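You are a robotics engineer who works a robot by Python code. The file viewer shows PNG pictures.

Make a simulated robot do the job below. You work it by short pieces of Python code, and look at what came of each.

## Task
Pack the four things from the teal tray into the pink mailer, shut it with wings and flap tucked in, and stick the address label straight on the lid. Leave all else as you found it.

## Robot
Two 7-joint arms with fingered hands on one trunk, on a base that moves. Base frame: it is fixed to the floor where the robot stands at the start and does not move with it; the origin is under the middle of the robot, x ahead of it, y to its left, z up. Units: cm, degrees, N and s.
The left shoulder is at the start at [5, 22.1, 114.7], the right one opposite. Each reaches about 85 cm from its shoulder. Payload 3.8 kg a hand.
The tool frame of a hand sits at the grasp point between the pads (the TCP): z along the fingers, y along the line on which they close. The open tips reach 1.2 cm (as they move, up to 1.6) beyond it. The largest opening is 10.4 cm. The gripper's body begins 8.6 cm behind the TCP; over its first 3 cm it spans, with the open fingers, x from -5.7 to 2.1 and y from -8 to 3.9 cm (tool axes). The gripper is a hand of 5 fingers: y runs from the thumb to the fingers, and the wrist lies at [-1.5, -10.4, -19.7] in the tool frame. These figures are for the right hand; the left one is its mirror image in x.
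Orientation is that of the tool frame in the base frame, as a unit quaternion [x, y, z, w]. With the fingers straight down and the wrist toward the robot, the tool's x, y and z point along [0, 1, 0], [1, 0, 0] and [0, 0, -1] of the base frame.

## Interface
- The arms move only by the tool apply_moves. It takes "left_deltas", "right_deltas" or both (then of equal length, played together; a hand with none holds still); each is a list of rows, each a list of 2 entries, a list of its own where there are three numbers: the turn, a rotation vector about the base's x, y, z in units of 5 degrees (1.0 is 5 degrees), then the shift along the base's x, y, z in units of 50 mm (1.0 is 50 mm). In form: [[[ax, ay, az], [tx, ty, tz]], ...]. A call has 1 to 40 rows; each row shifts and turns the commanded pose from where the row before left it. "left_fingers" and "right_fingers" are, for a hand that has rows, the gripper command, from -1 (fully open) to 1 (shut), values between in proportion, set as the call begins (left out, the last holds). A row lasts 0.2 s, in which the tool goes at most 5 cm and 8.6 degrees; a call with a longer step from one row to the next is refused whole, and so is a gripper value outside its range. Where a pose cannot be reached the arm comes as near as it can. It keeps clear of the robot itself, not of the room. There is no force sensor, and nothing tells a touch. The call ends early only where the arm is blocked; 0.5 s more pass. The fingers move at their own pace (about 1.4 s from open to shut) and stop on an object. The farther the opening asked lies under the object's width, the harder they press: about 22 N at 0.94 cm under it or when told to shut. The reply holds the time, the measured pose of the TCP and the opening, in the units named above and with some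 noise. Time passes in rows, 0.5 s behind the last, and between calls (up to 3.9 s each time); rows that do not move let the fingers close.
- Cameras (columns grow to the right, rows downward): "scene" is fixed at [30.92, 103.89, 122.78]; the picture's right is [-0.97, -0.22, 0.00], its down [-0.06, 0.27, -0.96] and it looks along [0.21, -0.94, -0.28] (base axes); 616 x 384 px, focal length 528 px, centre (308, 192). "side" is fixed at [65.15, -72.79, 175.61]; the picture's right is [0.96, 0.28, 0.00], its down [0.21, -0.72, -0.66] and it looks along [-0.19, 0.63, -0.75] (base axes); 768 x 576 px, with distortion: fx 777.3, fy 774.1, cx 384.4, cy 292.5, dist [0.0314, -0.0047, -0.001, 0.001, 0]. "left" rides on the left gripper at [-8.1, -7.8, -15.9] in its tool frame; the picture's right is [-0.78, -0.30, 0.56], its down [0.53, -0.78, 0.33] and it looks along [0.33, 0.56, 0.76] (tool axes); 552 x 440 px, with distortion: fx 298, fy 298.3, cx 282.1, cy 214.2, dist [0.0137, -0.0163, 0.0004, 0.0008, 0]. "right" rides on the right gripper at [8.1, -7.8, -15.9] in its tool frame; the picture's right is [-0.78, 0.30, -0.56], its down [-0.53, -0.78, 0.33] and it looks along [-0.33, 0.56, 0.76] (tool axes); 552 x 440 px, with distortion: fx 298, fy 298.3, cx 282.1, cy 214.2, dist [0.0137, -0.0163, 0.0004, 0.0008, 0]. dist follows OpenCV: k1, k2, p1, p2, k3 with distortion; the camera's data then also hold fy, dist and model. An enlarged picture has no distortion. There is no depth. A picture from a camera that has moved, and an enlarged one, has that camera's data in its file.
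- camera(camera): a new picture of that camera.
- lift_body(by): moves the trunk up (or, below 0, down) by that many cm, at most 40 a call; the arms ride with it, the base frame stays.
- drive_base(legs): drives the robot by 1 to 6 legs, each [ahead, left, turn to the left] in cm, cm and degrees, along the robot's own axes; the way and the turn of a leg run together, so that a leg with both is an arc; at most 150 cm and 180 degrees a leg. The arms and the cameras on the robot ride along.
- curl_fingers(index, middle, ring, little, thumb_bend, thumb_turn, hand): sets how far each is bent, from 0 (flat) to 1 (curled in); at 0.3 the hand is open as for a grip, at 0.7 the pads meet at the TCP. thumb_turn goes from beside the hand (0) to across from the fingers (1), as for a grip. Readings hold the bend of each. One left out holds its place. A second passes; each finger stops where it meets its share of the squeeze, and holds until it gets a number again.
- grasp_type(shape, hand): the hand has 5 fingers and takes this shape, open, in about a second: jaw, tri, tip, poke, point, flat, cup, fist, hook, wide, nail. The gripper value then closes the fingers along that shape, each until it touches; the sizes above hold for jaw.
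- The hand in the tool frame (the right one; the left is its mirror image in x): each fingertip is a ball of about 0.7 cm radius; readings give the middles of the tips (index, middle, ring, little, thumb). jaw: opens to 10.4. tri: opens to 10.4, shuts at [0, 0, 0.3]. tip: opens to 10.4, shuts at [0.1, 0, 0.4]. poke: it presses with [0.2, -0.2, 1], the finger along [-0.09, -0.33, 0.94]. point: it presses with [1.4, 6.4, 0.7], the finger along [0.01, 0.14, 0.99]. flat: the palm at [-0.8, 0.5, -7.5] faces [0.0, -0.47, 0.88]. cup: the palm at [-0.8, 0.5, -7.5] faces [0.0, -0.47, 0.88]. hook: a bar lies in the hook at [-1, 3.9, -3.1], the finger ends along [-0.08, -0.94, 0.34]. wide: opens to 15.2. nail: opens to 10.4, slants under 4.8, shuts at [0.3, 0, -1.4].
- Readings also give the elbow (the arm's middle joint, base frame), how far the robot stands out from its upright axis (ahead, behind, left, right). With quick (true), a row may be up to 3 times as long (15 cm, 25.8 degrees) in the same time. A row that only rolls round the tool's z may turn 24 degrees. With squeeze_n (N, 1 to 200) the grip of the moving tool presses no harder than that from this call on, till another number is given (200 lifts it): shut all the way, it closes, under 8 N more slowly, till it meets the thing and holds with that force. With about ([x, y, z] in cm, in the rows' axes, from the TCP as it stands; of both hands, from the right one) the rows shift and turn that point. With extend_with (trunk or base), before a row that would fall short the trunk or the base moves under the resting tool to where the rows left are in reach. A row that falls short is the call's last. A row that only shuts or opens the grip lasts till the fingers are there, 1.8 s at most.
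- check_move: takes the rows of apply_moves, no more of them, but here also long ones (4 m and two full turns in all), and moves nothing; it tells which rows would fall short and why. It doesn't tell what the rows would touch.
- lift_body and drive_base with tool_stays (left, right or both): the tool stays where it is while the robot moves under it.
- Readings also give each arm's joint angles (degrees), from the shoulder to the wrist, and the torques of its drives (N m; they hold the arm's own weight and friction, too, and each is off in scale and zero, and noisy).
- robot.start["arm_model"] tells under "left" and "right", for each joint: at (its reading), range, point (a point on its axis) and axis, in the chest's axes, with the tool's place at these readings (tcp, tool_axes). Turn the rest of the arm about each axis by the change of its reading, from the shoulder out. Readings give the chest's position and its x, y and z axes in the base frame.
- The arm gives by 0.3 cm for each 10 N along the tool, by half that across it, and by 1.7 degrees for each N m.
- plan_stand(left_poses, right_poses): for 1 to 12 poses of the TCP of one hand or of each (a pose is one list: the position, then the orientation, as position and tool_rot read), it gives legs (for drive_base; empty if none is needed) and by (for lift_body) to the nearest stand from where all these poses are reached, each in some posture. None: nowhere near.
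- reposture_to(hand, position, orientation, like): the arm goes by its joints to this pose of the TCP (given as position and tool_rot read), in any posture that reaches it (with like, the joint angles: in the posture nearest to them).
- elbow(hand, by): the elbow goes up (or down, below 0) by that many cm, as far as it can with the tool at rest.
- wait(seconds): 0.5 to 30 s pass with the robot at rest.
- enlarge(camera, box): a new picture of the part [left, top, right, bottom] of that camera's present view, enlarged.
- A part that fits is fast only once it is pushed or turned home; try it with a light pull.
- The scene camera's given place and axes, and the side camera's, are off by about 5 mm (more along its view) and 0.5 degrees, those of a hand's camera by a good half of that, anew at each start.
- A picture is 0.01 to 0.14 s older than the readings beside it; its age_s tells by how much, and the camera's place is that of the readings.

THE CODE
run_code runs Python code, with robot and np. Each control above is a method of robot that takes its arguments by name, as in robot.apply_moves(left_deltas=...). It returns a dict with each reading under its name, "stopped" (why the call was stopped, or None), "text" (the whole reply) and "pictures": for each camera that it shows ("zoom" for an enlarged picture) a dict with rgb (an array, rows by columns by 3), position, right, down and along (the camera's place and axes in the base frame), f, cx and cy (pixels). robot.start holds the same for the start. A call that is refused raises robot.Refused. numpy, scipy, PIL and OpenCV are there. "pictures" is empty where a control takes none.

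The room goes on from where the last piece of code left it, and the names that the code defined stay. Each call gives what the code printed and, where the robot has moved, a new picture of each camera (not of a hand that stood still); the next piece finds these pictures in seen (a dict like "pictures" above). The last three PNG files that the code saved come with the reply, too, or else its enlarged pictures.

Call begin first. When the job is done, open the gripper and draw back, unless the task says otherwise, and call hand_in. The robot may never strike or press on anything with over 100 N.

Request:
begin()

```text
The code runs in /workdir/runs/start0.
t: 0.0
left_position: [41.23, 12.97, 106.11]
left_tool_rot: [0.707, 0.707, 0.001, 0.0]
left_grip_width: 10.37
left_shape: jaw
left_bend: [0.3, 0.3, 0.3, 0.3, 0.3, 0.97]
left_fingertips: [[-0.53, 5.86, 0.3], [1.03, 5.9, 0.4], [2.8, 5.92, 0.02], [4.27, 5.68, -1.9], [-0.01, -5.85, 0.24]]
left_joint angles: [71.5, 43.9, -39.8, 136.1, 57.3, -115.2, 65.0]
left_joint torques: [11.89, 1.81, 5.05, -0.09, -0.65, 0.35, -0.01]
left_elbow: [26.03, 41.23, 106.73]
right_position: [45.67, -20.25, 98.75]
right_tool_rot: [0.707, 0.707, 0.0, 0.0]
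right_grip_width: 10.33
right_shape: jaw
right_bend: [0.3, 0.3, 0.3, 0.3, 0.3, 0.97]
right_fingertips: [[0.56, 5.75, 0.35], [-1.21, 5.88, 0.42], [-2.77, 5.86, 0.03], [-4.34, 5.68, -1.91], [-0.01, -5.95, 0.28]]
right_joint angles: [35.0, 26.7, -9.7, 133.0, 26.6, -114.8, 27.3]
right_joint torques: [10.74, 4.17, 2.69, 4.99, -0.51, 0.44, -0.01]
right_elbow: [19.22, -34.89, 92.31]
trunk travel left (down, up): [-22.5, 23.1]
robot x, y, heading: [-0.07, 0.12, 0.0]
stands out: [53.2, 31.6, 48.0, 41.7]
chest position: [1.17, -0.0, 115.26]
chest axes: [[0.99, 0.0, -0.1411], [0.0, 1.0, 0.0], [0.1411, 0.0, 0.99]]
at 0 s; pictures: scene, right, left, side
```

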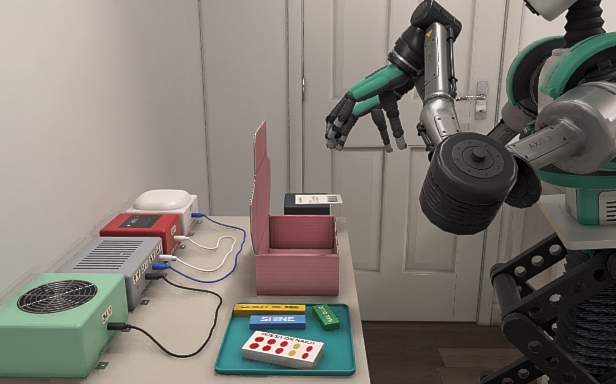

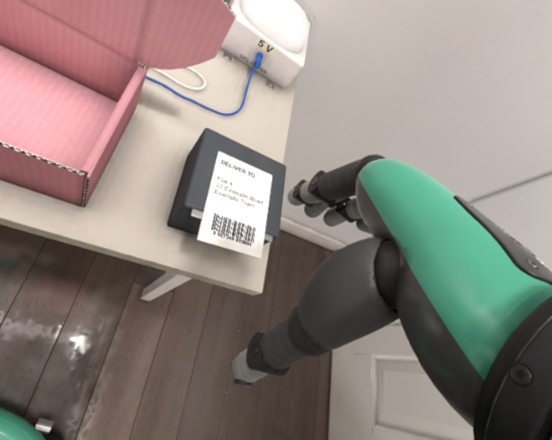

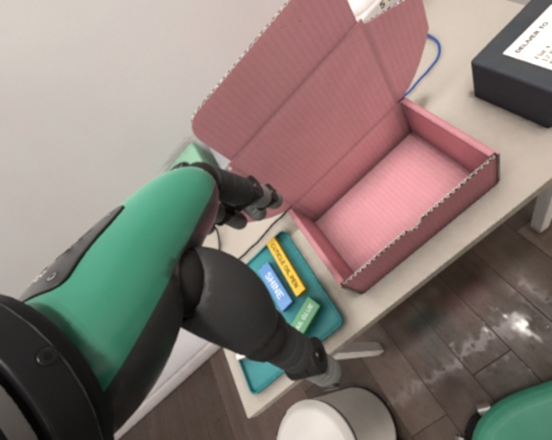

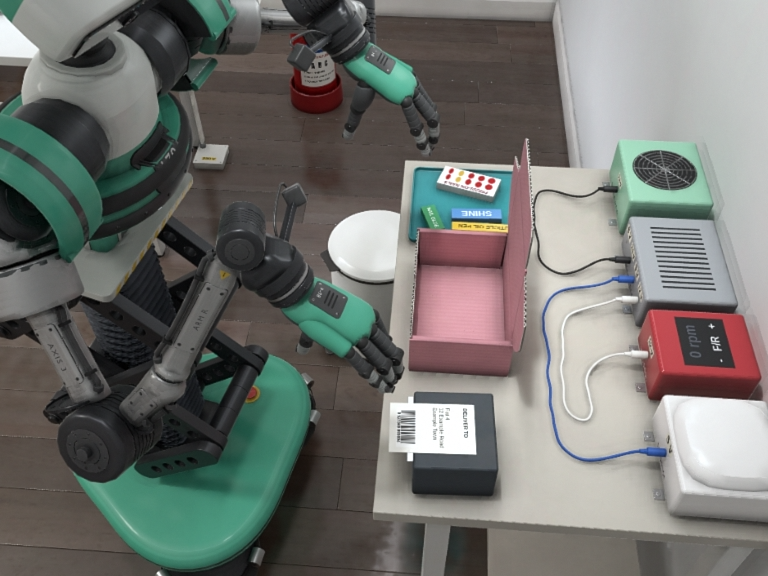

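```python
import json
print(robot.start.keys())
print(robot.start['arm_model'])
for k,p in robot.start['pictures'].items():
    print(k,{a:(b if a!='rgb' else b.shape) for a,b in p.items()})
z1=robot.enlarge(camera='side',box=[380,130,580,380])
z2=robot.enlarge(camera='scene',box=[200,110,380,384])
z3=robot.enlarge(camera='side',box=[370,370,530,510])
print(z1['text'])
```

```text
dict_keys(['stopped', 'text', 't', 'left_position', 'left_tool_rot', 'left_grip_width', 'left_shape', 'left_bend', 'left_fingertips', 'left_joint angles', 'left_joint torques', 'left_elbow', 'right_position', 'right_tool_rot', 'right_grip_width', 'right_shape', 'right_bend', 'right_fingertips', 'right_joint angles', 'right_joint torques', 'right_elbow', 'trunk travel left (down, up)', 'robot x, y, heading', 'stands out', 'chest position', 'chest axes', 'pictures', 'arm_model'])
{'left': {'at': [71.46, 43.94, -39.85, 136.11, 57.33, -115.17, 64.95], 'range': [[-66.0, 170.0], [-23.0, 147.0], [-147.0, 147.0], [2.0, 144.0], [-164.0, 164.0], [-115.0, 115.0], [-172.0, 172.0]], 'point': [[3.97, 15.21, 0.02], [3.97, 22.11, 0.02], [9.95, 28.19, -1.98], [25.88, 41.01, -4.92], [28.37, 32.84, 1.86], [27.69, 14.56, 14.6], [31.59, 14.56, 10.72]], 'axis': [[0.0, -1.0, 0.0], [0.3178, 0.0, 0.9482], [-0.6827, -0.694, 0.2288], [0.3015, -0.5528, -0.7769], [0.0306, 0.82, -0.5716], [-0.6394, -0.4235, -0.6417], [-0.7083, -0.0002, 0.7059]], 'slides': [False, False, False, False, False, False, False], 'tcp': [40.81, 13.06, -3.45], 'tool_axes': [[-0.0002, 1.0, 0.0], [0.99, 0.0002, 0.1409], [0.1409, 0.0001, -0.99]]}, 'right': {'at': [34.96, 26.69, -9.65, 133.0, 26.58, -114.75, 27.26], 'range': [[-66.0, 170.0], [-23.0, 147.0], [-147.0, 147.0], [2.0, 144.0], [-164.0, 164.0], [-115.0, 115.0], [-172.0, 172.0]], 'point': [[3.97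, -15.21, 0.02], [3.97, -22.11, 0.02], [8.46, -26.05, -6.39], [21.44, -34.78, -19.87], [27.13, -31.09, -11.33], [33.22, -21.81, 8.01], [37.12, -21.81, 4.13]], 'axis': [[0.0, -1.0, 0.0], [-0.8195, 0.0, -0.5731], [0.5121, -0.4492, -0.7322], [-0.1164, -0.8808, 0.459], [0.2731, 0.4159, 0.8674], [0.3232, -0.889, 0.3245], [0.7085, 0.0, -0.7057]], 'slides': [False, False, False, False, False, False, False], 'tcp': [46.35, -20.31, -10.04], 'tool_axes': [[0.0001, 1.0, 0.0], [0.99, -0.0001, 0.1411], [0.1411, 0.0, -0.99]]}}
scene {'position': array([ 30.92, 103.89, 122.78]), 'right': array([-0.975 , -0.2221,  0.    ]), 'down': array([-0.0618,  0.2712, -0.9605]), 'along': array([ 0.2134, -0.9365, -0.2782]), 'f': 527.5, 'cx': 308.0, 'cy': 192.0, 'age_s': 0.078, 'rgb': (384, 616, 3)}
right {'position': array([ 37.8 , -12.37, 114.58]), 'right': array([ 0.2968, -0.7758,  0.5567]), 'down': array([-0.7763, -0.5356, -0.3324]), 'along': array([ 0.556 , -0.3336, -0.7612]), 'f': 298.0, 'cx': 282.1, 'cy': 214.2, 'fy': 298.3, 'dist': array([ 0.0137, -0.0163,  0.0004,  0.0008,  0.    ]), 'model': 'radial', 'age_s': 0.094, 'rgb': (440, 552, 3)}
left {'position': array([ 33.16,   4.97, 122.01]), 'right': array([-0.2957, -0.7767, -0.5561]), 'down': array([-0.7767,  0.5345, -0.3333]), 'along': array([ 0.5561,  0.3333, -0.7613]), 'f': 298.0, 'cx': 282.1, 'cy': 214.2, 'fy': 298.3, 'dist': array([ 0.0137, -0.0163,  0.0004,  0.0008,  0.    ]), 'model': 'radial', 'age_s': 0.093, 'rgb': (440, 552, 3)}
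side {'position': array([ 65.15, -72.79, 175.61]), 'right': array([0.9593, 0.2824, 0.    ]), 'down': array([ 0.2131, -0.7239, -0.6562]), 'along': array([-0.1853,  0.6295, -0.7546]), 'f': 777.3, 'cx': 384.4, 'cy': 292.5, 'fy': 774.1, 'dist': array([ 0.0314, -0.0047, -0.001 ,  0.001 ,  0.    ]), 'model': 'radial', 'age_s': 0.082, 'rgb': (576, 768, 3)}
2.30 times; it has an f, cx and cy of its own
at 0 s; pictures: 002_zoom.png, 003_zoom.png, 004_zoom.png
```

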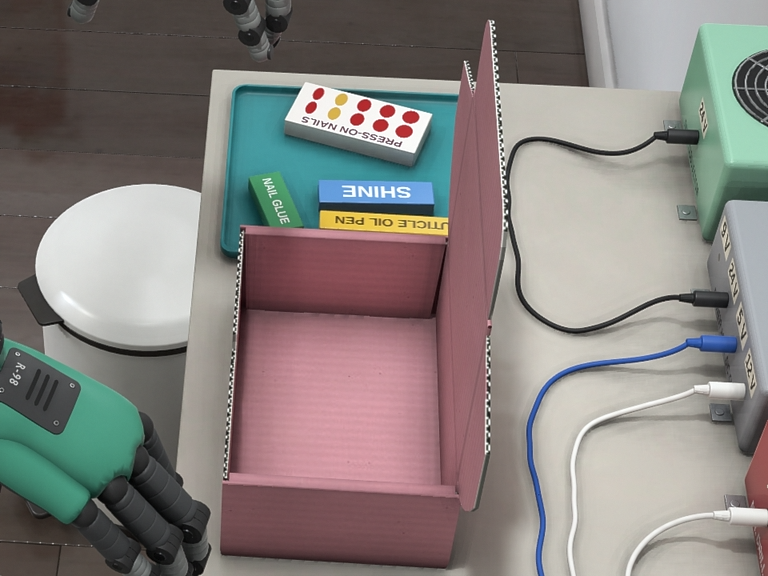

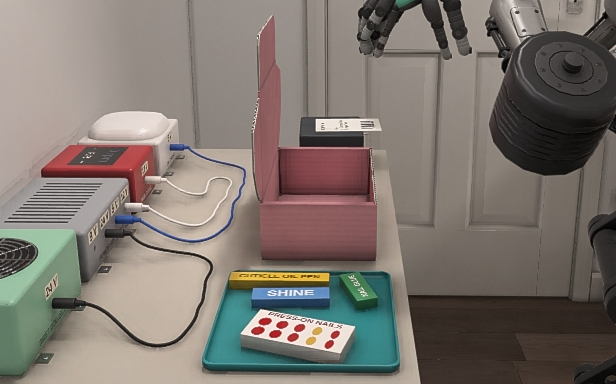

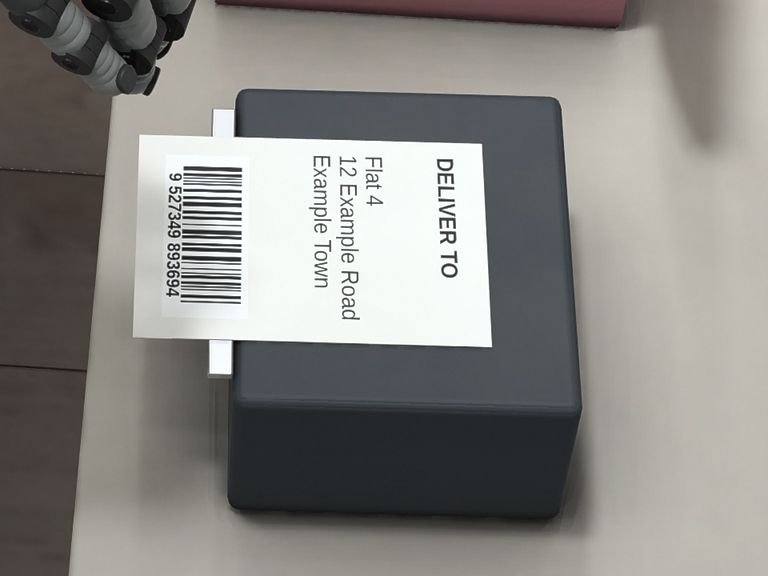

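```python
import cv2, os
from PIL import Image, ImageDraw
from scipy.spatial.transform import Rotation as Rot
np.set_printoptions(precision=2,suppress=True,linewidth=150)
def Kof(p):
    return np.array([[p['f'],0,p['cx']],[0,p.get('fy',p['f']),p['cy']],[0,0,1.]])
def Rof(p): return np.array([p['right'],p['down'],p['along']],float)
def ray(p,uv):
    d=p.get('dist',None)
    if d is None: d=np.zeros(5)
    n=cv2.undistortPoints(np.array([[uv]],float),Kof(p),np.array(d,float))[0,0]
    v=Rof(p).T@np.array([n[0],n[1],1]); return np.array(p['position'],float),v/np.linalg.norm(v)
def proj(p,X):
    X=np.atleast_2d(np.array(X,float))
    d=p.get('dist',None)
    if d is None: d=np.zeros(5)
    c=(X-np.array(p['position']))@Rof(p).T
    uv,_=cv2.projectPoints(c,np.zeros(3),np.zeros(3),Kof(p),np.array(d,float))
    return uv[:,0,:].squeeze()
def onz(p,uv,z,ax=2):
    o,v=ray(p,uv); return o+v*(z-o[ax])/v[ax]
def tri(*obs):
    A=np.zeros((3,3));b=np.zeros(3);rs=[]
    for p,uv in obs:
        o,v=ray(p,uv);M=np.eye(3)-np.outer(v,v);A+=M;b+=M@o;rs.append((o,M))
    X=np.linalg.solve(A,b)
    return X,np.array([np.linalg.norm(M@(X-o)) for o,M in rs])
def zoom(cam,box):
    return robot.enlarge(camera=cam,box=[int(b) for b in box])['pictures']['zoom']
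def save(p,name,scale=1):
    im=Image.fromarray(p['rgb'] if isinstance(p,dict) else p)
    if scale!=1: im=im.resize((int(im.width*scale),int(im.height*scale)),Image.LANCZOS)
    im.save(name)
Z1,Z2,Z3=[z['pictures']['zoom'] for z in (z1,z2,z3)]
S0=robot.start['pictures']
ZL=zoom('left',[170,0,520,300])
ZR=zoom('right',[0,0,300,260])
ZS=zoom('scene',[230,110,360,300])
```

```text
at 0 s; pictures: 005_zoom.png, 006_zoom.png, 007_zoom.png
```

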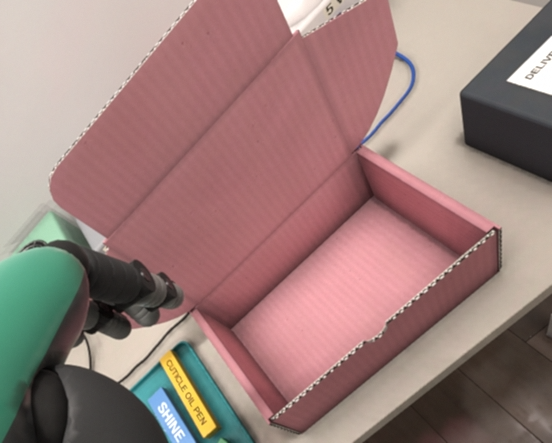

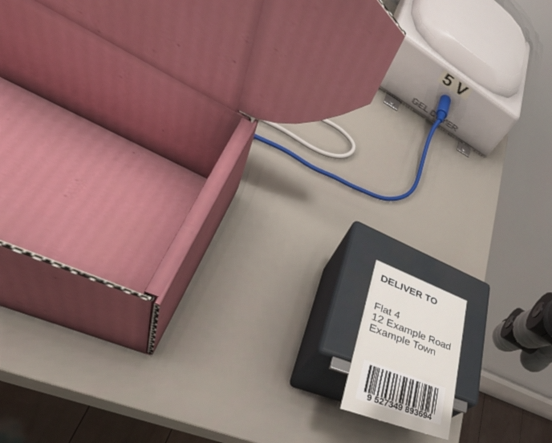

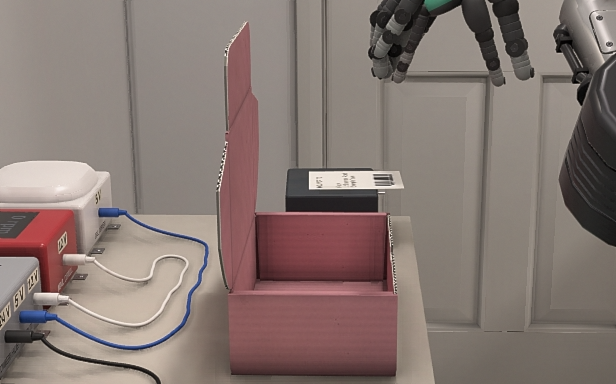

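```python
def T(name,*obs):
    X,r=tri(*obs); print(name,X,r); return X
T('FRt',(Z1,(224,480)),(ZR,(155,298)),(ZL,(497,229)),(ZS,(388,213)))
T('FLt',(Z1,(242,228)),(ZL,(273,420)),(ZS,(396,294)))
T('BRt',(Z1,(458,490)),(ZR,(250,118)),(ZL,(360,148)),(ZS,(255,212)))
T('BLt',(Z1,(447,235)),(ZL,(195,310)),(ZS,(230,293)))
T('FRb',(Z1,(221,553)),(ZR,(151,353)),(ZL,(499,270)))
T('FLb',(ZS,(396,376)),(ZL,(298,432)))
T('lid R top',(ZL,(298,33)),(Z1,(490,325)),(ZS,(258,98)))
T('lid L top',(ZL,(106,245)),(ZS,(227,137)))
T('label nR',(Z3,(133,337)),(ZR,(447,432)))
T('label nL',(Z3,(139,135)),(ZR,(341,408)))
T('label fL',(Z3,(482,143)),(ZR,(376,261)))
T('label fR',(Z3,(492,347)),(ZR,(466,286)))
T('nails',(Z1,(304,83)),(Z2,(340,356)))
T('nails',(Z1,(432,113)),(Z2,(241,335)))
T('nails',(Z1,(416,153)),(Z2,(260,309)))
T('nails',(Z1,(285,120)),(Z2,(355,326)))
T('shine',(Z1,(319,181)),(Z2,(329,299)))
T('shine',(Z1,(432,182)),(Z2,(252,299)))
T('table corner',(Z1,(212,70)),(S0['left'],(249,416)))
T('table corner',(S0['side'],(373,514)),(S0['right'],(263,290)))
```

```text
FRt [49.73 -5.7  85.75] [0.59 0.49 0.29 0.52]
FLt [44.91 16.71 85.63] [0.52 0.38 0.35]
BRt [63.99 -2.52 85.96] [0.54 0.49 0.35 0.63]
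BLt [59.27 19.79 85.76] [0.72 0.61 0.5 ]
FRb [49.56 -6.07 78.93] [0.18 0.3  0.19]
FLb [45.19 17.   77.48] [0.24 0.24]
lid R top [63.46 -1.27 99.6 ] [1.02 0.57 1.22]
lid L top [59.91 18.9  99.63] [0.16 0.16]
label nR [ 51.82 -24.17  86.43] [0.41 0.41]
label nL [ 49.72 -17.14  86.51] [0.14 0.14]
label fL [ 60.52 -14.3   86.44] [0.02 0.02]
label fR [ 62.8  -21.22  86.75] [0.64 0.64]
nails [44.   41.54 79.45] [0.43 0.43]
nails [54.8  40.6  79.66] [0.3 0.3]
nails [54.48 35.39 79.7 ] [0.29 0.29]
nails [43.59 36.29 79.68] [0.37 0.37]
shine [47.76 30.62 79.12] [0.34 0.34]
shine [56.29 32.88 79.27] [0.27 0.27]
table corner [36.06 40.15 80.19] [0.1 0.1]
table corner [ 51.24 -29.58  78.82] [0.39 0.39]
at 0 s; pictures: none, as the robot has not moved
```

```python
import time
ST={}
def upd(r):
    for k,v in r.items():
        if k not in('pictures','text'): ST[k]=v
    return r
upd(robot.start)
def pose(h): return np.array(ST[h+'_position'],float),Rot.from_quat(ST[h+'_tool_rot'])
def rows_between(p0,R0,p1,R1,step=3.0,astep=6.0,n=None):
    dp=np.array(p1,float)-p0; rv=np.degrees((R1*R0.inv()).as_rotvec())
    if n is None: n=max(1,int(np.ceil(max(np.linalg.norm(dp)/step,np.linalg.norm(rv)/astep))))
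    return [[list(map(float,rv/n/5)),list(map(float,dp/n/5))] for _ in range(n)]
def show(h=None):
    for hh in ([h] if h else ['left','right']):
        p,R=pose(hh)
        print(hh,p,'y',R.as_matrix()[:,1],'z',R.as_matrix()[:,2],'w',ST[hh+'_grip_width'],'q',ST[hh+'_joint angles'],'elb',ST[hh+'_elbow'])
def RYZ(y,z):
    z=np.array(z,float);z/=np.linalg.norm(z);y=np.array(y,float);y=y-z*(y@z);y/=np.linalg.norm(y)
    return Rot.from_matrix(np.array([np.cross(y,z),y,z]).T)
def down(yaw): 
    a=np.radians(yaw); return RYZ([np.cos(a),np.sin(a),0],[0,0,-1])
def chk(h,p1,R1,**k):
    p0,R0=pose(h)
    r=robot.check_move(**{h+'_deltas':rows_between(p0,R0,p1,R1,**k)})
    return r['text']
print(chk('left',[46,32,100],down(-78)))
print(chk('left',[46,32,100],down(12)))
print(chk('left',[50,32,82],down(-78)))
print(chk('right',[52,7,82],down(102)))
r=robot.wait(seconds=0.5);print(r['text'])
```

```text
every row is in reach
left fingertips at the last pose, as now bent (base frame): [[46.4, 26.3, 99.6], [48.1, 26.6, 99.5], [49.8, 26.8, 99.9], [51.2, 27.4, 101.8], [44.6, 37.9, 99.7]]
every row is in reach
left fingertips at the last pose, as now bent (base frame): [[51.6, 32.7, 99.7], [51.3, 34.4, 99.6], [51.1, 36.1, 100.0], [50.5, 37.5, 101.9], [40.0, 30.9, 99.8]]
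every row is in reach
left fingertips at the last pose, as now bent (base frame): [[50.5, 26.3, 81.7], [52.2, 26.6, 81.6], [53.8, 26.8, 82.0], [55.2, 27.4, 83.9], [48.6, 37.9, 81.8]]
every row is in reach
right fingertips at the last pose, as now bent (base frame): [[50.1, 12.4, 81.7], [51.7, 12.9, 81.6], [53.4, 13.2, 82.0], [54.9, 13.3, 83.9], [53.1, 1.1, 81.8]]
t: 0.5
left_position: [41.23, 12.97, 106.11]
left_tool_rot: [0.707, 0.707, 0.001, 0.0]
left_grip_width: 10.37
left_shape: jaw
left_bend: [0.3, 0.3, 0.3, 0.3, 0.3, 0.97]
left_fingertips: [[-0.53, 5.86, 0.3], [1.03, 5.9, 0.4], [2.8, 5.92, 0.02], [4.27, 5.68, -1.9], [-0.01, -5.85, 0.24]]
left_joint angles: [71.4, 43.9, -39.8, 136.1, 57.3, -115.2, 65.0]
left_joint torques: [12.0, 1.8, 5.18, -0.12, -0.63, 0.35, -0.03]
left_elbow: [26.03, 41.23, 106.73]
right_position: [45.67, -20.25, 98.75]
right_tool_rot: [0.707, 0.707, 0.0, 0.0]
right_grip_width: 10.33
right_shape: jaw
right_bend: [0.3, 0.3, 0.3, 0.3, 0.3, 0.97]
right_fingertips: [[0.56, 5.75, 0.35], [-1.21, 5.88, 0.42], [-2.77, 5.86, 0.03], [-4.34, 5.68, -1.91], [-0.01, -5.95, 0.28]]
right_joint angles: [35.0, 26.7, -9.7, 133.0, 26.6, -114.7, 27.3]
right_joint torques: [10.68, 4.32, 2.69, 4.92, -0.52, 0.43, -0.01]
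right_elbow: [19.22, -34.89, 92.31]
trunk travel left (down, up): [-22.5, 23.1]
robot x, y, heading: [-0.07, 0.12, 0.0]
stands out: [53.2, 31.6, 48.0, 41.7]
chest position: [1.17, -0.0, 115.26]
chest axes: [[0.99, 0.0, -0.141], [0.0, 1.0, 0.0], [0.141, 0.0, 0.99]]
at 1 s; pictures: scene, side
```

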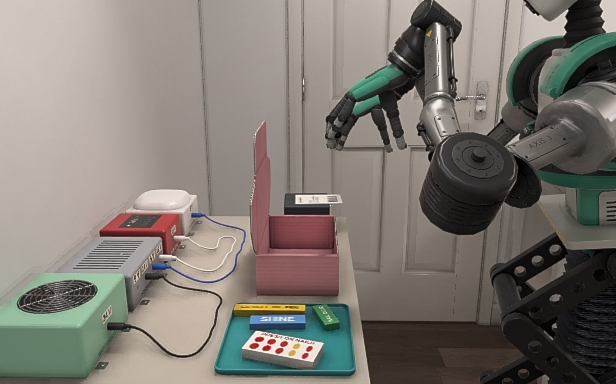

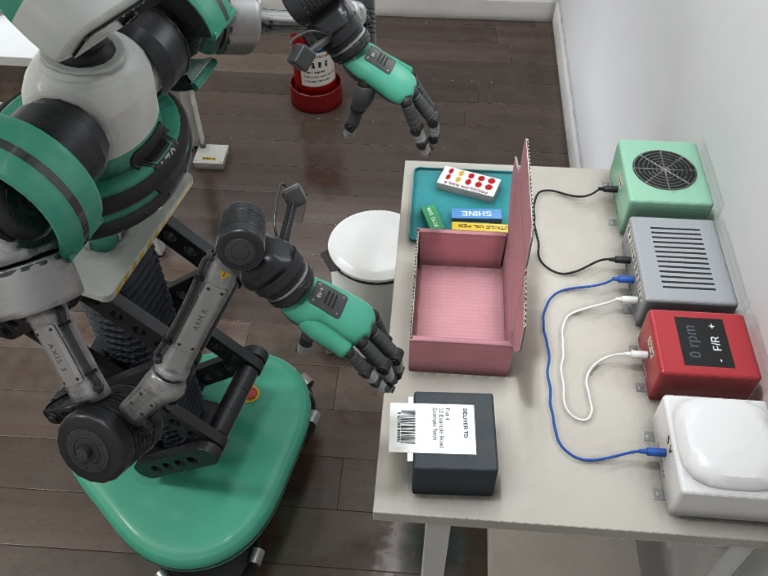

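```python
LOG=[]
def keep(r):
    for k,p in r.get('pictures',{}).items():
        p['cam']=k; LOG.append(p)
    return r
def go(h,p1,R1=None,step=3.0,astep=6.0,n=None,f=None,pad=0,**kw):
    p0,R0=pose(h)
    if R1 is None: R1=R0
    rows=rows_between(p0,R0,p1,R1,step,astep,n)+[[[0,0,0],[0,0,0]]]*pad
    r=None
    while rows:
        a={h+'_deltas':rows[:40]}; rows=rows[40:]
        if f is not None: a[h+'_fingers']=f
        r=upd(robot.apply_moves(**a,**kw))
        if r['stopped']: print('STOPPED',r['stopped']); break
    p,R=pose(h)
    print(h,'at',p,'err',p-np.array(p1),'rot err %.1f'%np.degrees((R*R1.inv()).magnitude()),'w',ST[h+'_grip_width'])
    return r
def cam(c):
    r=robot.camera(camera=c); p=r['pictures'][c]; p['cam']=c; LOG.append(p); return p
r=go('left',[42,28,104],down(-30))
print(r['text'])
L1=cam('left')
r=go('left',[46,30,98],down(-78))
L2=cam('left'); save(L1,'a.png'); show()
```

```text
left at [ 41.69  28.11 103.81] err [-0.31  0.11 -0.19] rot err 0.1 w 10.37
t: 2.4
left_position: [41.69, 28.11, 103.81]
left_tool_rot: [0.866, 0.5, 0.0, -0.001]
left_grip_width: 10.37
left_shape: jaw
left_bend: [0.3, 0.3, 0.3, 0.3, 0.3, 0.97]
left_fingertips: [[-0.53, 5.86, 0.3], [1.03, 5.9, 0.4], [2.8, 5.92, 0.02], [4.27, 5.68, -1.9], [-0.01, -5.85, 0.24]]
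left_joint angles: [51.0, 96.4, -27.5, 128.6, 99.4, -62.5, 6.7]
left_joint torques: [7.3, 6.83, 6.57, -1.9, -0.16, 0.68, -0.03]
left_elbow: [5.54, 51.28, 118.02]
right_position: [45.7, -20.25, 98.7]
right_tool_rot: [0.707, 0.707, 0.0, 0.0]
right_grip_width: 10.33
right_shape: jaw
right_bend: [0.3, 0.3, 0.3, 0.3, 0.3, 0.97]
right_fingertips: [[0.56, 5.75, 0.35], [-1.21, 5.88, 0.42], [-2.77, 5.86, 0.03], [-4.34, 5.68, -1.91], [-0.01, -5.95, 0.28]]
right_joint angles: [34.9, 26.7, -9.7, 133.0, 26.6, -114.7, 27.2]
right_joint torques: [11.07, 4.97, 2.68, 4.98, -0.51, 0.43, 0.01]
right_elbow: [19.22, -34.89, 92.31]
left joints allow a turn about the tool's z of: [180.0, -70.0]
trunk travel left (down, up): [-22.5, 23.1]
robot x, y, heading: [-0.07, 0.12, 0.0]
stands out: [53.2, 31.6, 58.3, 41.7]
chest position: [1.18, -0.01, 115.27]
chest axes: [[0.99, 0.0, -0.1411], [0.0, 1.0, 0.0001], [0.1411, -0.0001, 0.99]]
left at [46.18 30.   97.99] err [ 0.18  0.   -0.01] rot err 0.4 w 10.37
left [46.18 30.   97.99] y [ 0.21 -0.98  0.01] z [-0.   -0.01 -1.  ] w 10.37 q [53.4, 69.8, -31.2, 99.8, 109.1, -86.2, -53.5] elb [15.15, 49.06, 108.33]
right [ 45.68 -20.25  98.72] y [1. 0. 0.] z [ 0.  0. -1.] w 10.33 q [34.9, 26.7, -9.7, 133.0, 26.5, -114.7, 27.2] elb [19.22, -34.89, 92.31]
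at 5 s; pictures: scene, left, side, a.png
```

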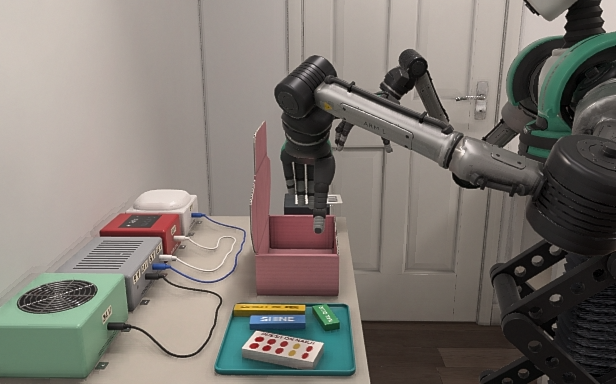

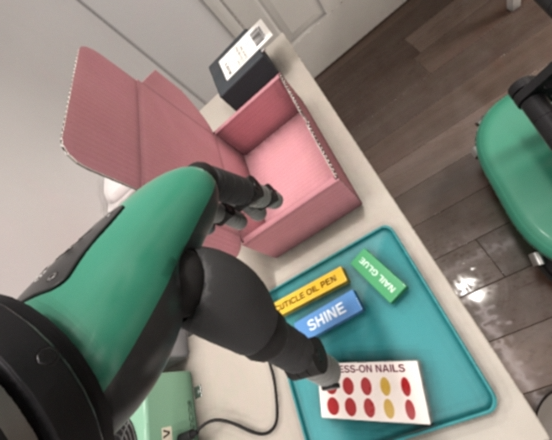

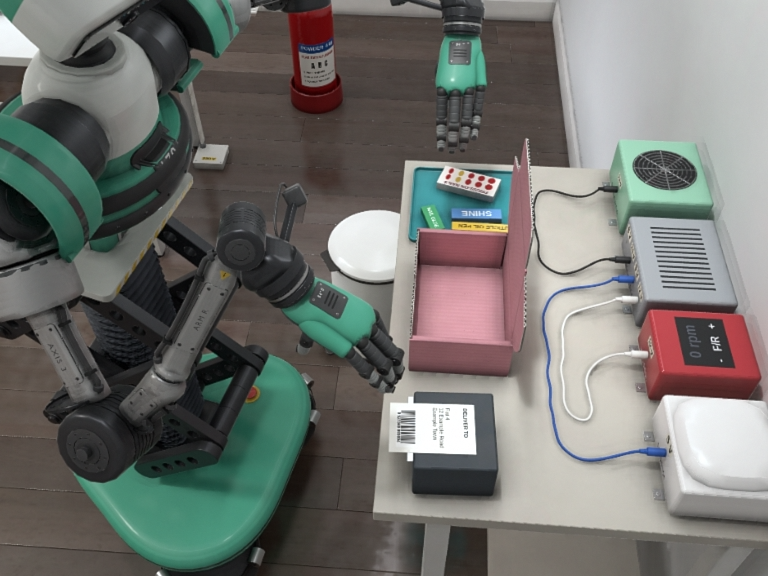

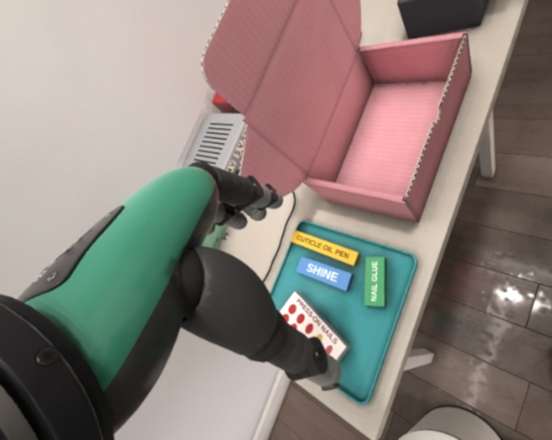

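```python
for p in (Z1,ZL): print({a:(b if a!='rgb' else b.shape) for a,b in p.items()})
A1=zoom('left',[260,220,500,440])
A2=zoom('left',[180,50,400,280])
A3=zoom('left',[50,30,270,260])
print({a:(b if a!='rgb' else b.shape) for a,b in A1.items()})
print({a:(b if a!='rgb' else b.shape) for a,b in L2.items()})
print(os.listdir('.'))
```

```text
{'position': array([ 65.15, -72.79, 175.61]), 'right': array([0.96, 0.28, 0.  ]), 'down': array([ 0.21, -0.72, -0.66]), 'along': array([-0.19,  0.63, -0.75]), 'f': 1786.2, 'cx': 164.9, 'cy': 374.0, 'age_s': 0.082, 'rgb': (576, 768, 3)}
{'position': array([ 33.16,   4.97, 122.01]), 'right': array([-0.3 , -0.78, -0.56]), 'down': array([-0.78,  0.53, -0.33]), 'along': array([ 0.56,  0.33, -0.76]), 'f': 438.6, 'cx': 182.6, 'cy': 316.9, 'age_s': 0.093, 'rgb': (443, 552, 3)}
{'position': array([ 36.51,  36.09, 114.02]), 'right': array([-0.82,  0.13, -0.56]), 'down': array([ 0.36,  0.87, -0.34]), 'along': array([ 0.44, -0.48, -0.76]), 'f': 598.5, 'cx': 78.9, 'cy': -11.5, 'age_s': 0.088, 'rgb': (443, 552, 3)}
{'position': array([ 36.51,  36.09, 114.02]), 'right': array([-0.82,  0.13, -0.56]), 'down': array([ 0.36,  0.87, -0.34]), 'along': array([ 0.44, -0.48, -0.76]), 'f': 298.0, 'cx': 282.1, 'cy': 214.2, 'fy': 298.3, 'dist': array([ 0.01, -0.02,  0.  ,  0.  ,  0.  ]), 'model': 'radial', 'age_s': 0.088, 'rgb': (440, 552, 3), 'cam': 'left'}
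['now.json', '.link', '.new', 'a.png', '.mark', '.shown', 'printed.txt', 'pics']
at 5 s; pictures: 019_zoom.png, 020_zoom.png, 021_zoom.png
```

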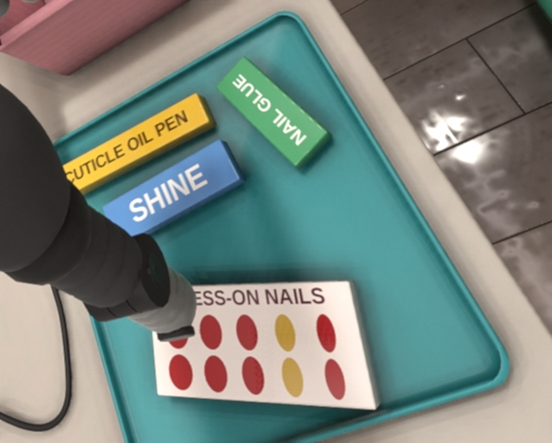

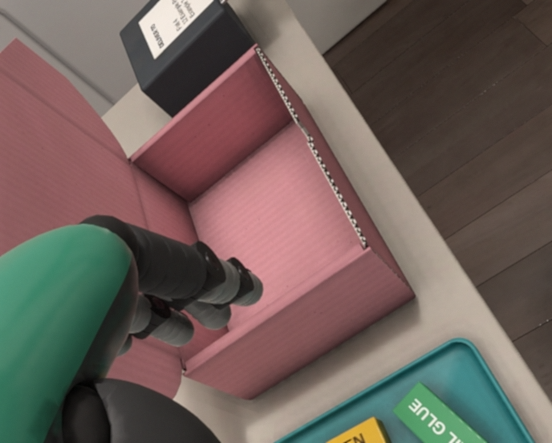

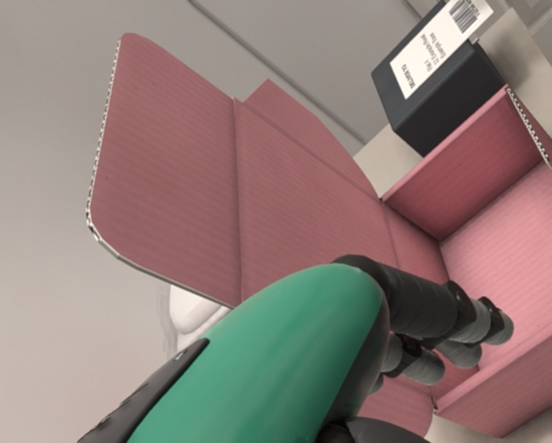

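```python
def hi(c,box=None,nx=2,ny=2):
    W,H={'left':(552,440),'right':(552,440),'side':(768,576),'scene':(616,384)}[c]
    if box is None: box=[0,0,W,H]
    xs=np.linspace(box[0],box[2],nx+1);ys=np.linspace(box[1],box[3],ny+1)
    tiles=[]
    for j in range(ny):
        for i in range(nx):
            m=3
            tiles.append(zoom(c,[max(0,xs[i]-m),max(0,ys[j]-m),min(W,xs[i+1]+m),min(H,ys[j+1]+m)]))
    F=np.median([t['f'] for t in tiles])
    lo=np.min([[-t['cx']/t['f'],-t['cy']/t['f']] for t in tiles],0)
    hi_=np.max([[(t['rgb'].shape[1]-t['cx'])/t['f'],(t['rgb'].shape[0]-t['cy'])/t['f']] for t in tiles],0)
    w,h=((hi_-lo)*F).astype(int); cx,cy=-lo*F
    out=np.zeros((h,w,3),np.uint8)
    for t in tiles:
        s=F/t['f'];M=np.array([[s,0,cx-s*t['cx']],[0,s,cy-s*t['cy']]])
        im=cv2.warpAffine(t['rgb'],M,(w,h),flags=cv2.INTER_CUBIC)
        mk=cv2.warpAffine(np.ones(t['rgb'].shape[:2],np.uint8),M,(w,h),flags=cv2.INTER_NEAREST)
        mk=cv2.erode(mk,np.ones((5,5),np.uint8))>0
        out[mk]=im[mk]
    t=tiles[0]
    return dict(rgb=out,position=t['position'],right=t['right'],down=t['down'],along=t['along'],f=F,cx=cx,cy=cy,cam=c)
t0=time.time()
V=[hi('left',None,3,3)]; print(time.time()-t0, V[0]['rgb'].shape)
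V.append(hi('right',None,3,3))
for p,y in [([40,36,98],-78),([42,38,100],-40),([40,36,102],0),([42,22,100],10)]:
    go('left',p,down(y)); V.append(hi('left',None,3,3))
save(V[2],'a.png',.6);save(V[3],'b.png',.6);save(V[4],'c.png',.6)
```

```text
10.579708099365234 (1300, 1625, 3)
left at [39.86 36.01 98.07] err [-0.14  0.01  0.07] rot err 0.3 w 10.37
left at [ 42.1   38.06 100.05] err [0.1  0.06 0.05] rot err 0.2 w 10.37
left at [ 40.15  35.94 101.9 ] err [ 0.15 -0.06 -0.1 ] rot err 0.3 w 10.37
left at [ 41.9   21.86 100.27] err [-0.1  -0.14  0.27] rot err 0.5 w 10.37
at 11 s; pictures: scene, left, side, a.png, b.png, c.png
```

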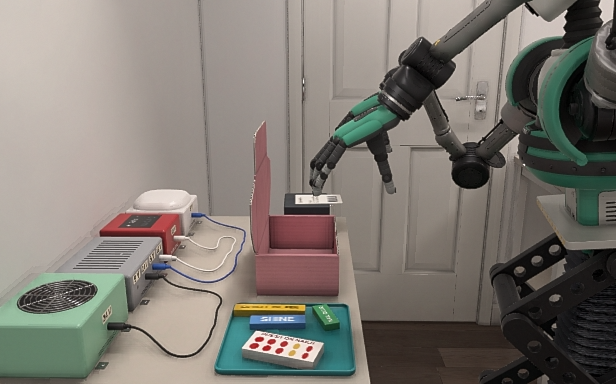

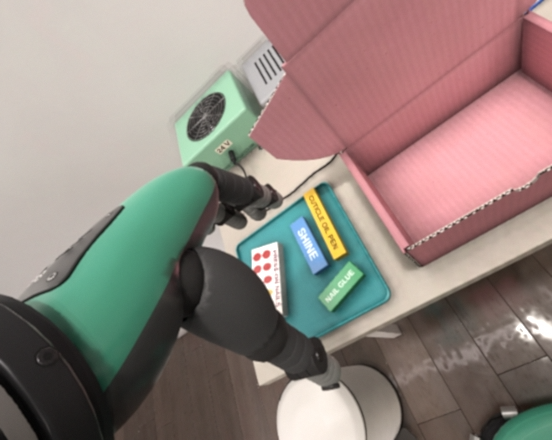

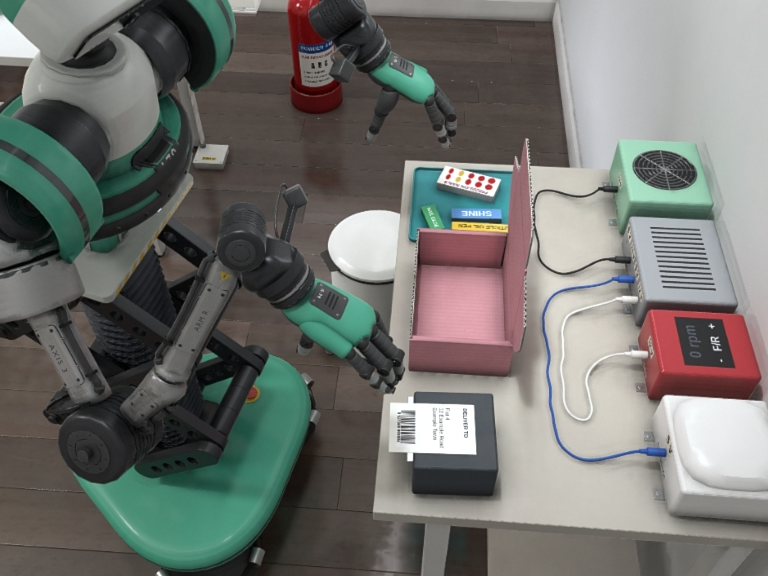

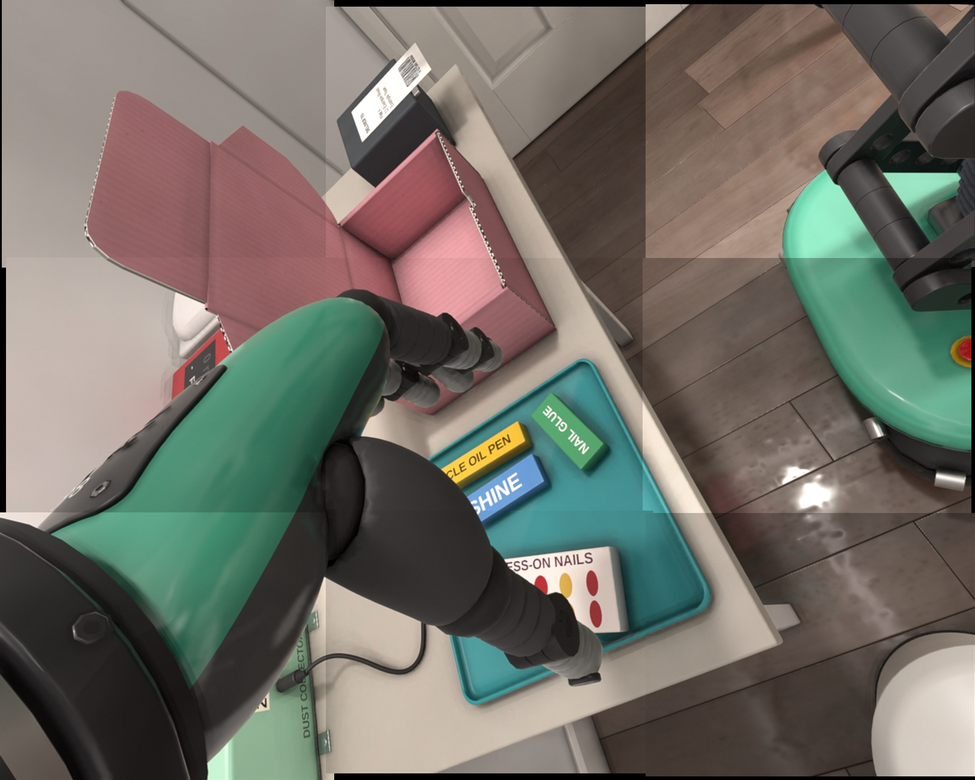

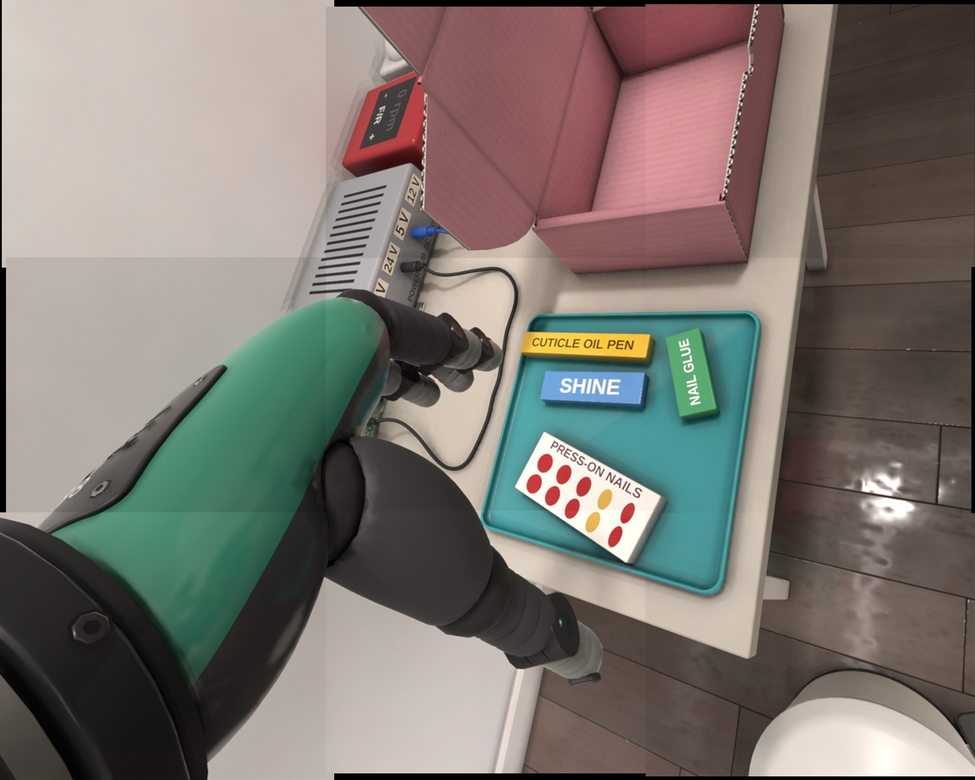

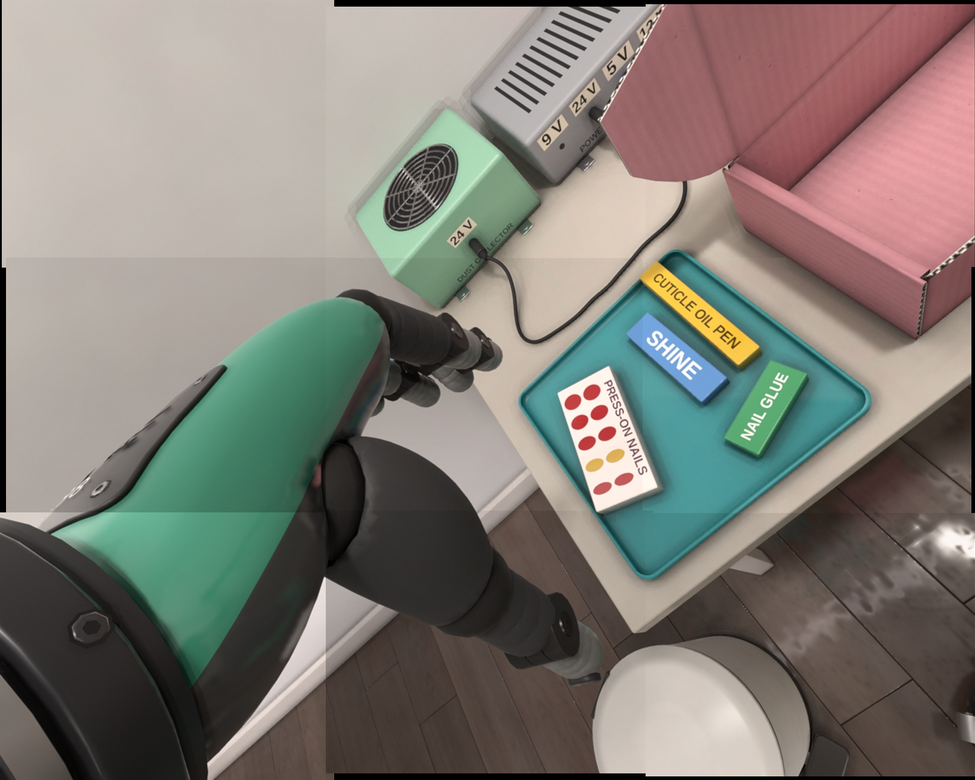

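```python
go('left',[44,2,104],down(-30)); V.append(hi('left',None,3,3))
go('left',[32,36,106],down(0))
for p,y in [([46,-14,102],40),([44,-2,102],0),([42,12,102],70)]:
    print(chk('right',p,down(y)).split('\n')[0])
    go('right',p,down(y)); V.append(hi('right',None,3,3))
go('right',[40,-24,104],down(20)); V.append(hi('right',None,3,3))
V.append(hi('side',[360,120,768,540],3,3)); V.append(hi('scene',[0,110,400,384],3,3))
save(V[6],'a.png',.6);save(V[7],'b.png',.6);save(V[9],'c.png',.6)
```

```text
left at [ 44.04   2.06 103.83] err [ 0.04  0.06 -0.17] rot err 0.6 w 10.37
left at [ 37.66  20.33 105.17] err [  5.66 -15.67  -0.83] rot err 13.8 w 10.37
every row is in reach
right at [ 45.94 -13.98 102.09] err [-0.06  0.02  0.09] rot err 0.3 w 10.37
every row is in reach
right at [ 44.08  -2.05 102.02] err [ 0.08 -0.05  0.02] rot err 0.3 w 10.37
every row is in reach
right at [ 42.07  12.06 102.07] err [0.07 0.06 0.07] rot err 0.4 w 10.37
right at [ 39.9  -23.99 103.98] err [-0.1   0.01 -0.02] rot err 0.3 w 10.37
at 24 s; pictures: scene, right, left, side, a.png, b.png, c.png
```

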